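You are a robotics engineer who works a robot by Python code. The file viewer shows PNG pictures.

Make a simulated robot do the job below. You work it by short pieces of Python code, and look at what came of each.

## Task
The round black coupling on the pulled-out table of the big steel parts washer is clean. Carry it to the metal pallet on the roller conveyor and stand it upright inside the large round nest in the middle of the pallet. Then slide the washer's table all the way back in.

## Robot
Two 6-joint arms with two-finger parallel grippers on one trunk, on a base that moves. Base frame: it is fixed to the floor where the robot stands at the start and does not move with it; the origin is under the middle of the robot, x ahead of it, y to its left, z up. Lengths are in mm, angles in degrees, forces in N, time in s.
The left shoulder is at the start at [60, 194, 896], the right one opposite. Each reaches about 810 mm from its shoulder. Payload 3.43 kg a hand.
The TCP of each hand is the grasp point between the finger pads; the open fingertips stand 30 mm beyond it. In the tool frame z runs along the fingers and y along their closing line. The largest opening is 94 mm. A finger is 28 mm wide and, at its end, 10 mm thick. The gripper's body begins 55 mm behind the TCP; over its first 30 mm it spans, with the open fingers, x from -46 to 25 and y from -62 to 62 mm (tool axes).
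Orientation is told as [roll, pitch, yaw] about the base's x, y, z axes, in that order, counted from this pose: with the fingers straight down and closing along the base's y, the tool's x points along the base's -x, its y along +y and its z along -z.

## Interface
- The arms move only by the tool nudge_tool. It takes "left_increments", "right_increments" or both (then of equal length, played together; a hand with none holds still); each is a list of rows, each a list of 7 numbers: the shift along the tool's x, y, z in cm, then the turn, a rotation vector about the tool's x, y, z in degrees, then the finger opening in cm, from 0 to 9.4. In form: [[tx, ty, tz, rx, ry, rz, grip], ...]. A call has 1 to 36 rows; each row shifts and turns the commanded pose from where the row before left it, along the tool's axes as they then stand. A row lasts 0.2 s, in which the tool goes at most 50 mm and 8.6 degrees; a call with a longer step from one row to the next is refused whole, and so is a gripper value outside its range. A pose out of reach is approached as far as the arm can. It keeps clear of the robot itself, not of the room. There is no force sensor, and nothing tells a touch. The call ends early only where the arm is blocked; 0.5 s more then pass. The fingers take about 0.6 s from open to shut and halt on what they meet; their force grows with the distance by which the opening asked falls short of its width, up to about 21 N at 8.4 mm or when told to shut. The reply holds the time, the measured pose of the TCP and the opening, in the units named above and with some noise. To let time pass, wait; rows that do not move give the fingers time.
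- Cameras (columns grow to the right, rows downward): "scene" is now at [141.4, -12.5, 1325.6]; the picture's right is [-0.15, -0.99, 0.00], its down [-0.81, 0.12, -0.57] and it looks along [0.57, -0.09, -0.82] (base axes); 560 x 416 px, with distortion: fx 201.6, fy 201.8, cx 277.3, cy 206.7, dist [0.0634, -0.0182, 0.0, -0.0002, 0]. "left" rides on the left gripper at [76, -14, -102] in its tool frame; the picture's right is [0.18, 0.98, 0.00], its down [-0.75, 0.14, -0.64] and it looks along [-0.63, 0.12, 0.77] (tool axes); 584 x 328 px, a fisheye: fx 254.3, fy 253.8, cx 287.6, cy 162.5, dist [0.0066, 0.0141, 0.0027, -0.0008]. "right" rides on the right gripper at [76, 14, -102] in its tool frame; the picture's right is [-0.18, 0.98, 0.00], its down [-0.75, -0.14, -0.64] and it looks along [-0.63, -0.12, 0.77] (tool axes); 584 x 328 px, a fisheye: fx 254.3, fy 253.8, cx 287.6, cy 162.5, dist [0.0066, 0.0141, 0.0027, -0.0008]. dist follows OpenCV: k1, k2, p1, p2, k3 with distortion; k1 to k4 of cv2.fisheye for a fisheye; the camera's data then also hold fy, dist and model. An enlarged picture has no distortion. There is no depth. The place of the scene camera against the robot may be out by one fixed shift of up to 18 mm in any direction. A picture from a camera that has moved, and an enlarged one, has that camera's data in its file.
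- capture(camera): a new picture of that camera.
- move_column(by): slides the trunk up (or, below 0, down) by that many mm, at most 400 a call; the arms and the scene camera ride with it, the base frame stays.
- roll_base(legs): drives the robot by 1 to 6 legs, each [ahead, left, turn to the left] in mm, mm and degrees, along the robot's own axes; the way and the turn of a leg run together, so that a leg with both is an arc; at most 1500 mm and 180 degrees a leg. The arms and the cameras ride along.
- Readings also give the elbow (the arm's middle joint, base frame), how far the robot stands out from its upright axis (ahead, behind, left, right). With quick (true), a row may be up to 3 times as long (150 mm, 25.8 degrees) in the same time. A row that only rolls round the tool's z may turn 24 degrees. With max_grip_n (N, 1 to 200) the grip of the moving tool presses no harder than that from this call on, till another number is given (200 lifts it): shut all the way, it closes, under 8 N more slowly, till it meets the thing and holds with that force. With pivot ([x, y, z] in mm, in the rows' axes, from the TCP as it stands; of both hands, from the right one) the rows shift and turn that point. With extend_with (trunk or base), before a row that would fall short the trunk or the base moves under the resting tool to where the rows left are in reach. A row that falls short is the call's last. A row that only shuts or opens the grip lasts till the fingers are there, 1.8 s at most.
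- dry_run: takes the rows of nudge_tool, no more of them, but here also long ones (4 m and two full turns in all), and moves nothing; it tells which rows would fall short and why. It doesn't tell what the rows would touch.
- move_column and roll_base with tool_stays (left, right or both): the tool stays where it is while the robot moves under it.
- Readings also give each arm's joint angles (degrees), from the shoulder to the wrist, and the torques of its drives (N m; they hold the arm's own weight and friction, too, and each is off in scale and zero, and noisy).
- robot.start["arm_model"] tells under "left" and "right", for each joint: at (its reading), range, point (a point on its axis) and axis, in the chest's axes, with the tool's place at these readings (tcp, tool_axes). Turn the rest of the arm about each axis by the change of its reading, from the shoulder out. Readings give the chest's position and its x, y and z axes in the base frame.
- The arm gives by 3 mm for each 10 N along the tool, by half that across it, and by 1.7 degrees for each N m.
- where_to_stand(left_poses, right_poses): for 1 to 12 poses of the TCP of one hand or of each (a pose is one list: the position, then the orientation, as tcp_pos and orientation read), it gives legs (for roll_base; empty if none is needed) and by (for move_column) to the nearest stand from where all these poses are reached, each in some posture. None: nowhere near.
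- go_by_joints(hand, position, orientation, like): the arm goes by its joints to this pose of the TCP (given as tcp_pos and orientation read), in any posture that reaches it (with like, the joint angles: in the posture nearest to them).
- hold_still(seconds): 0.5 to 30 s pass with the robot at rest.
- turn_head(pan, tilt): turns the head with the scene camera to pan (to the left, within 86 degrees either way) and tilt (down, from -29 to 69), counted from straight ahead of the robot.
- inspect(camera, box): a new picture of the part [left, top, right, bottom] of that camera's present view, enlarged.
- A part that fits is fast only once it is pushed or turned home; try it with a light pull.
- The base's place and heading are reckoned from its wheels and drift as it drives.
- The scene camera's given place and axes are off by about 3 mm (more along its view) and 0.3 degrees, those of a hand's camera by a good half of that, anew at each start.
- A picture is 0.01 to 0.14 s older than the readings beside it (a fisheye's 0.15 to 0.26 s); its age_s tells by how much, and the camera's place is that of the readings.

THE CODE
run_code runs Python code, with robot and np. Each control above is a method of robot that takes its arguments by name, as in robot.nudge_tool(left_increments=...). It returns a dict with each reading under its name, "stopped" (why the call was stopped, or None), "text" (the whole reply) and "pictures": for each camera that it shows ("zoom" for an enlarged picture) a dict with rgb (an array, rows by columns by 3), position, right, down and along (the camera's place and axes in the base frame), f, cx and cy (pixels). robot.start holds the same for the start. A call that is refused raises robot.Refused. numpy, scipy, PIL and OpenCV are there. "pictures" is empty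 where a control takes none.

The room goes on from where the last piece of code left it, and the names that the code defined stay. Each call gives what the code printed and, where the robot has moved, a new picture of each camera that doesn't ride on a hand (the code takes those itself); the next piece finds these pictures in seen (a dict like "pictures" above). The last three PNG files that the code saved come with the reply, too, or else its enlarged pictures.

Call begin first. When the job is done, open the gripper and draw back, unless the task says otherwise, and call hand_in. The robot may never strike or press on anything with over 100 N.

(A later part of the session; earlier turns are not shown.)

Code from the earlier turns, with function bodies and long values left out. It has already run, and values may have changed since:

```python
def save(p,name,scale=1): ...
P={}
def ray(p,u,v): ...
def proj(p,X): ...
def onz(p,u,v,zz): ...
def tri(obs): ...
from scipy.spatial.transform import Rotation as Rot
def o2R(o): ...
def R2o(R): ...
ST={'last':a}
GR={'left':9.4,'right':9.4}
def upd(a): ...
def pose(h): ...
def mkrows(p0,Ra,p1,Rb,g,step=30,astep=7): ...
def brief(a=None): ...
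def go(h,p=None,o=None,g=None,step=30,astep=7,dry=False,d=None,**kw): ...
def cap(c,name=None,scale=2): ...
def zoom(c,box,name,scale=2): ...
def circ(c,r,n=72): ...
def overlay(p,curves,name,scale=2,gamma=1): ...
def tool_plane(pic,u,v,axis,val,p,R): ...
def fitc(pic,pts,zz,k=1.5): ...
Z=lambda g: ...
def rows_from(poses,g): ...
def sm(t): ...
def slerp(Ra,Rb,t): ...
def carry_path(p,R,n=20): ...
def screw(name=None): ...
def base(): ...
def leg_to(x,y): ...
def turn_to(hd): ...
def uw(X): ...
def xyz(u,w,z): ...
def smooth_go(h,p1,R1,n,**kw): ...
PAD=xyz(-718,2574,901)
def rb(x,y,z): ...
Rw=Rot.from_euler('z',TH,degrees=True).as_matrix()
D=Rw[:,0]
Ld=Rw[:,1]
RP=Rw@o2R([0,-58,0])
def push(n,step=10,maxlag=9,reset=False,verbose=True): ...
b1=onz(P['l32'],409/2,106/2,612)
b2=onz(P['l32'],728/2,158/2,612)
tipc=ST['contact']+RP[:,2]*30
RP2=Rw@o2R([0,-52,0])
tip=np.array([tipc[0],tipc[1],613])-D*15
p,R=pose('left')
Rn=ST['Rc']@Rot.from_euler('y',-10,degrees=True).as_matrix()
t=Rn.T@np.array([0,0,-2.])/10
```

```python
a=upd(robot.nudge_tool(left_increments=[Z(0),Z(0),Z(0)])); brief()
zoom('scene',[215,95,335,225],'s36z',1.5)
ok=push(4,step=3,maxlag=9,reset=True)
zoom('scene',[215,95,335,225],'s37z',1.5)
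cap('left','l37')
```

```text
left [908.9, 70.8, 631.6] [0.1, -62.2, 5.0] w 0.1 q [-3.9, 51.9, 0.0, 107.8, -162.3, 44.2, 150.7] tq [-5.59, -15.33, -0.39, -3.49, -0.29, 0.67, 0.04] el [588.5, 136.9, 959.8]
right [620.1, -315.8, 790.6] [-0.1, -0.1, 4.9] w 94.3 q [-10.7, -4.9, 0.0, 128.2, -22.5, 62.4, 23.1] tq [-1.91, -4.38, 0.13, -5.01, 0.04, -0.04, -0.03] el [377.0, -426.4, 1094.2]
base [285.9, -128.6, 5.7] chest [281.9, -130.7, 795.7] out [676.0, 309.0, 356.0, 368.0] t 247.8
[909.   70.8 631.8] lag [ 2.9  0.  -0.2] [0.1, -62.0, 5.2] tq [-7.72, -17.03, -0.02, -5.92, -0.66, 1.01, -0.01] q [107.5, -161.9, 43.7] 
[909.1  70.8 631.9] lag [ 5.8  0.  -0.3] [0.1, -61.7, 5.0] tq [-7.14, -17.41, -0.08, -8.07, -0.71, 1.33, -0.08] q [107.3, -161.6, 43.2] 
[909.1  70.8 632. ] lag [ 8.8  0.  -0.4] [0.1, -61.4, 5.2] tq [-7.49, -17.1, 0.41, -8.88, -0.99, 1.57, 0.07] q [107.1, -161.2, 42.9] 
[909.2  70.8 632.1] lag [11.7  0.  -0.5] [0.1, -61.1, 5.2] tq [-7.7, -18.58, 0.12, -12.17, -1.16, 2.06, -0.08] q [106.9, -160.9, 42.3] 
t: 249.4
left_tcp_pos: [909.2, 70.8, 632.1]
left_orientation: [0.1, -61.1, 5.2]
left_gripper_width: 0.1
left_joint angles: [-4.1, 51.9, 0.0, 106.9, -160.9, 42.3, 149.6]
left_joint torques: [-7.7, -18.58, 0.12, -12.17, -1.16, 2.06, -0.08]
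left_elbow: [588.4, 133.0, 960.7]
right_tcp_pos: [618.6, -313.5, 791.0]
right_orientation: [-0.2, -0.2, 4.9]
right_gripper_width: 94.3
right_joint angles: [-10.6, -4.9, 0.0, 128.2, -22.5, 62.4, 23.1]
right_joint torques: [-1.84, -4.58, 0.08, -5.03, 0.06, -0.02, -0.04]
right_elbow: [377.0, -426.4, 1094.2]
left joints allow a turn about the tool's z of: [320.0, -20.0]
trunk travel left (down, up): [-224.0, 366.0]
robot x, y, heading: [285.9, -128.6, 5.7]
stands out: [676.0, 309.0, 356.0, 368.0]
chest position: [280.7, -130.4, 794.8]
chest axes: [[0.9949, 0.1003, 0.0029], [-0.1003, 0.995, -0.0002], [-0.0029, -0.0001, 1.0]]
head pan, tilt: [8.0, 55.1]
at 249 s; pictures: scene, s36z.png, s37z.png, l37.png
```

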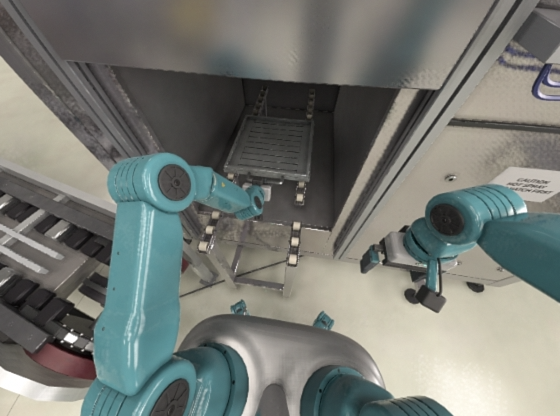

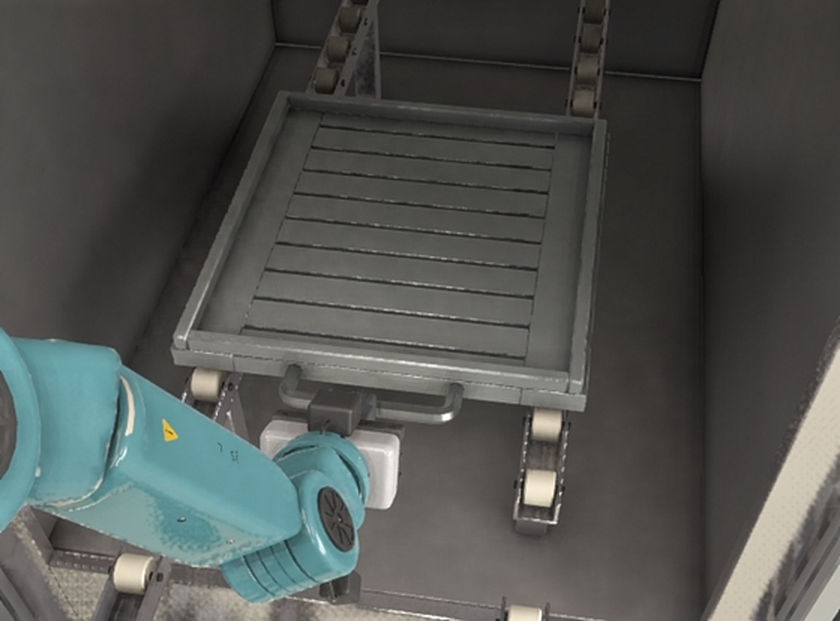

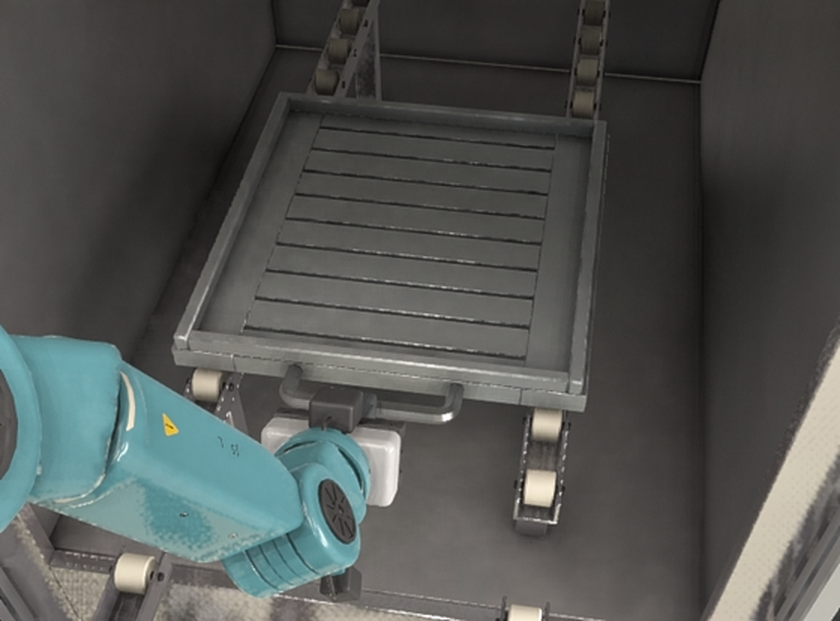

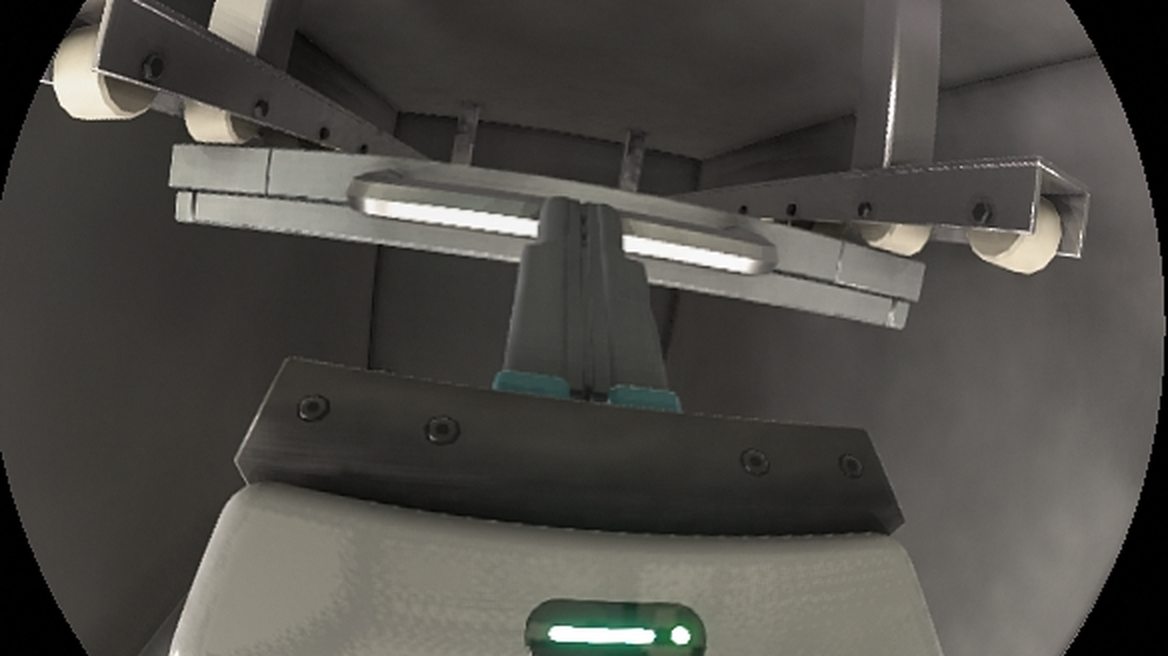

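```python
t=ST['Rc'].T@(-D)/10
a=upd(robot.nudge_tool(left_increments=[[*map(float,t*4),0,0,0,0]]*5+[[*map(float,t*8),0,0,0,0]]*2)); brief()
a=go('left',[800,62,690],Rw@o2R([0,-45,0]),step=15,astep=3)
a=go('left',rb(400,200,760),Rw@o2R([0,-5,0]),step=20,astep=5)
a=upd(robot.nudge_tool(left_increments=[Z(9.4),Z(9.4)])); GR['left']=9.4
a=upd(robot.hold_still(seconds=3)); brief()
zoom('scene',[215,95,335,225],'s38z',1.5)
```

```text
left [885.3, 68.9, 630.5] [0.1, -62.3, 5.0] w 0.1 q [-4.1, 50.1, 0.0, 113.5, -163.2, 48.0, 152.3] tq [-5.48, -15.39, -0.19, -3.17, -0.26, 0.71, 0.0] el [582.7, 138.0, 965.3]
right [620.0, -313.6, 789.8] [-0.1, 0.1, 4.9] w 94.3 q [-10.7, -4.9, 0.0, 128.2, -22.5, 62.5, 23.1] tq [-1.62, -4.53, 0.14, -5.07, 0.03, -0.04, -0.02] el [377.0, -426.4, 1094.2]
base [285.9, -128.6, 5.7] chest [282.5, -131.2, 794.6] out [653.0, 309.0, 356.0, 368.0] t 251.3
left [800.7, 61.7, 690.1] [-0.3, -44.9, 5.1] w 0.1 tq [-4.33, -11.39, 0.22, -3.58, -0.16, 0.41, -0.04]
left [663.1, 110.0, 762.1] [0.0, -4.9, 5.3] w 0.1 tq [-2.78, -7.62, 0.47, -4.49, -0.1, 0.05, 0.09]
left [662.9, 110.0, 762.0] [0.1, -4.9, 5.4] w 94.0 q [-9.2, 9.4, 0.0, 118.7, -26.0, 53.2, 24.0] tq [-3.22, -8.08, 0.42, -4.1, -0.02, -0.04, 0.0] el [398.0, 167.9, 1089.7]
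right [620.1, -313.6, 789.7] [-0.1, 0.1, 4.9] w 94.3 q [-10.7, -4.9, 0.0, 128.2, -22.5, 62.4, 23.1] tq [-1.59, -4.46, 0.35, -5.05, 0.02, -0.04, -0.05] el [377.0, -426.4, 1094.2]
base [285.9, -128.6, 5.7] chest [282.6, -131.3, 794.6] out [443.0, 309.0, 356.0, 368.0] t 259.8
at 260 s; pictures: scene, s38z.png
```

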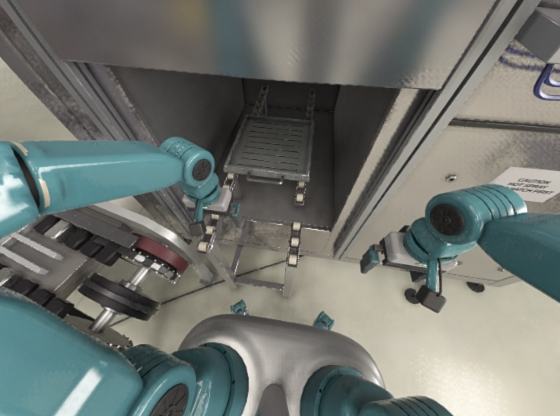

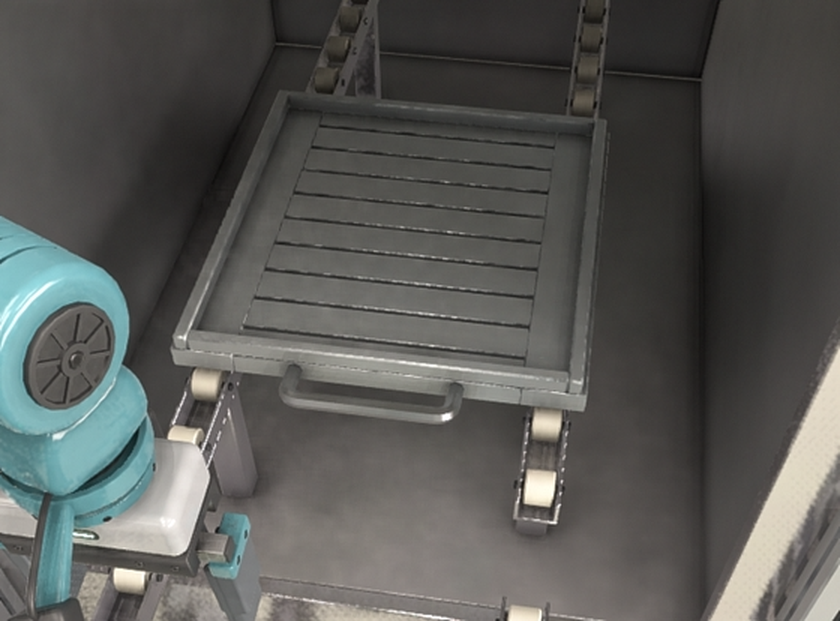

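```python
a=upd(robot.roll_base(legs=[[-300,0,0]]))
a=upd(robot.move_column(by=100))
a=upd(robot.turn_head(pan=-86,tilt=20)); p=cap('scene'); q=proj(p,PAD)[0]; print(q)
zoom('scene',[int(q[0]-45),int(q[1]-35),int(q[0]+45),int(q[1]+30)],'s39z',1.5)
a=upd(robot.turn_head(pan=8,tilt=35)); brief()
```

```text
[349.98 178.35]
left [371.2, 76.4, 861.4] [0.1, -4.8, 5.3] w 94.0 q [-9.2, 9.3, 0.0, 118.6, -25.9, 53.4, 23.9] tq [-3.17, -8.44, 0.31, -4.5, 0.01, -0.02, -0.03] el [108.0, 138.3, 1188.9]
right [327.2, -345.5, 890.4] [-0.2, 0.0, 4.7] w 94.3 q [-10.7, -4.9, 0.0, 128.0, -22.4, 62.7, 23.0] tq [-1.41, -4.35, 0.3, -4.98, 0.06, -0.02, -0.01] el [87.1, -457.3, 1198.1]
base [-9.6, -161.5, 5.6] chest [-9.8, -162.7, 894.1] out [443.0, 306.0, 354.0, 368.0] t 270.6
at 271 s; pictures: scene, s39z.png
```

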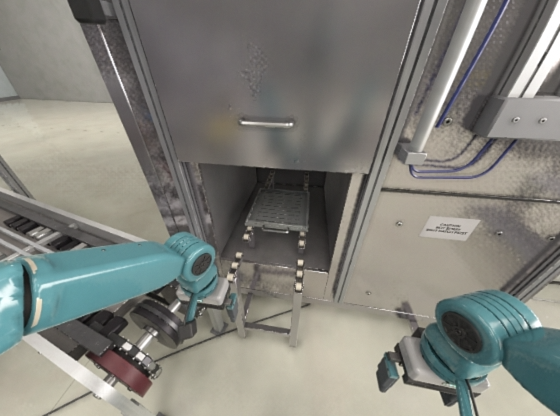

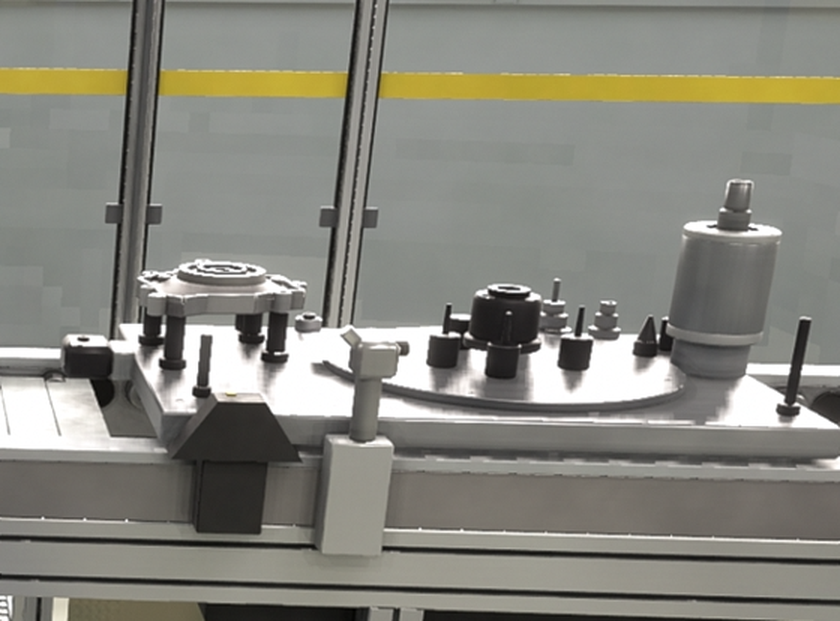

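Request:
hand_in()

```text
Handed in.
```

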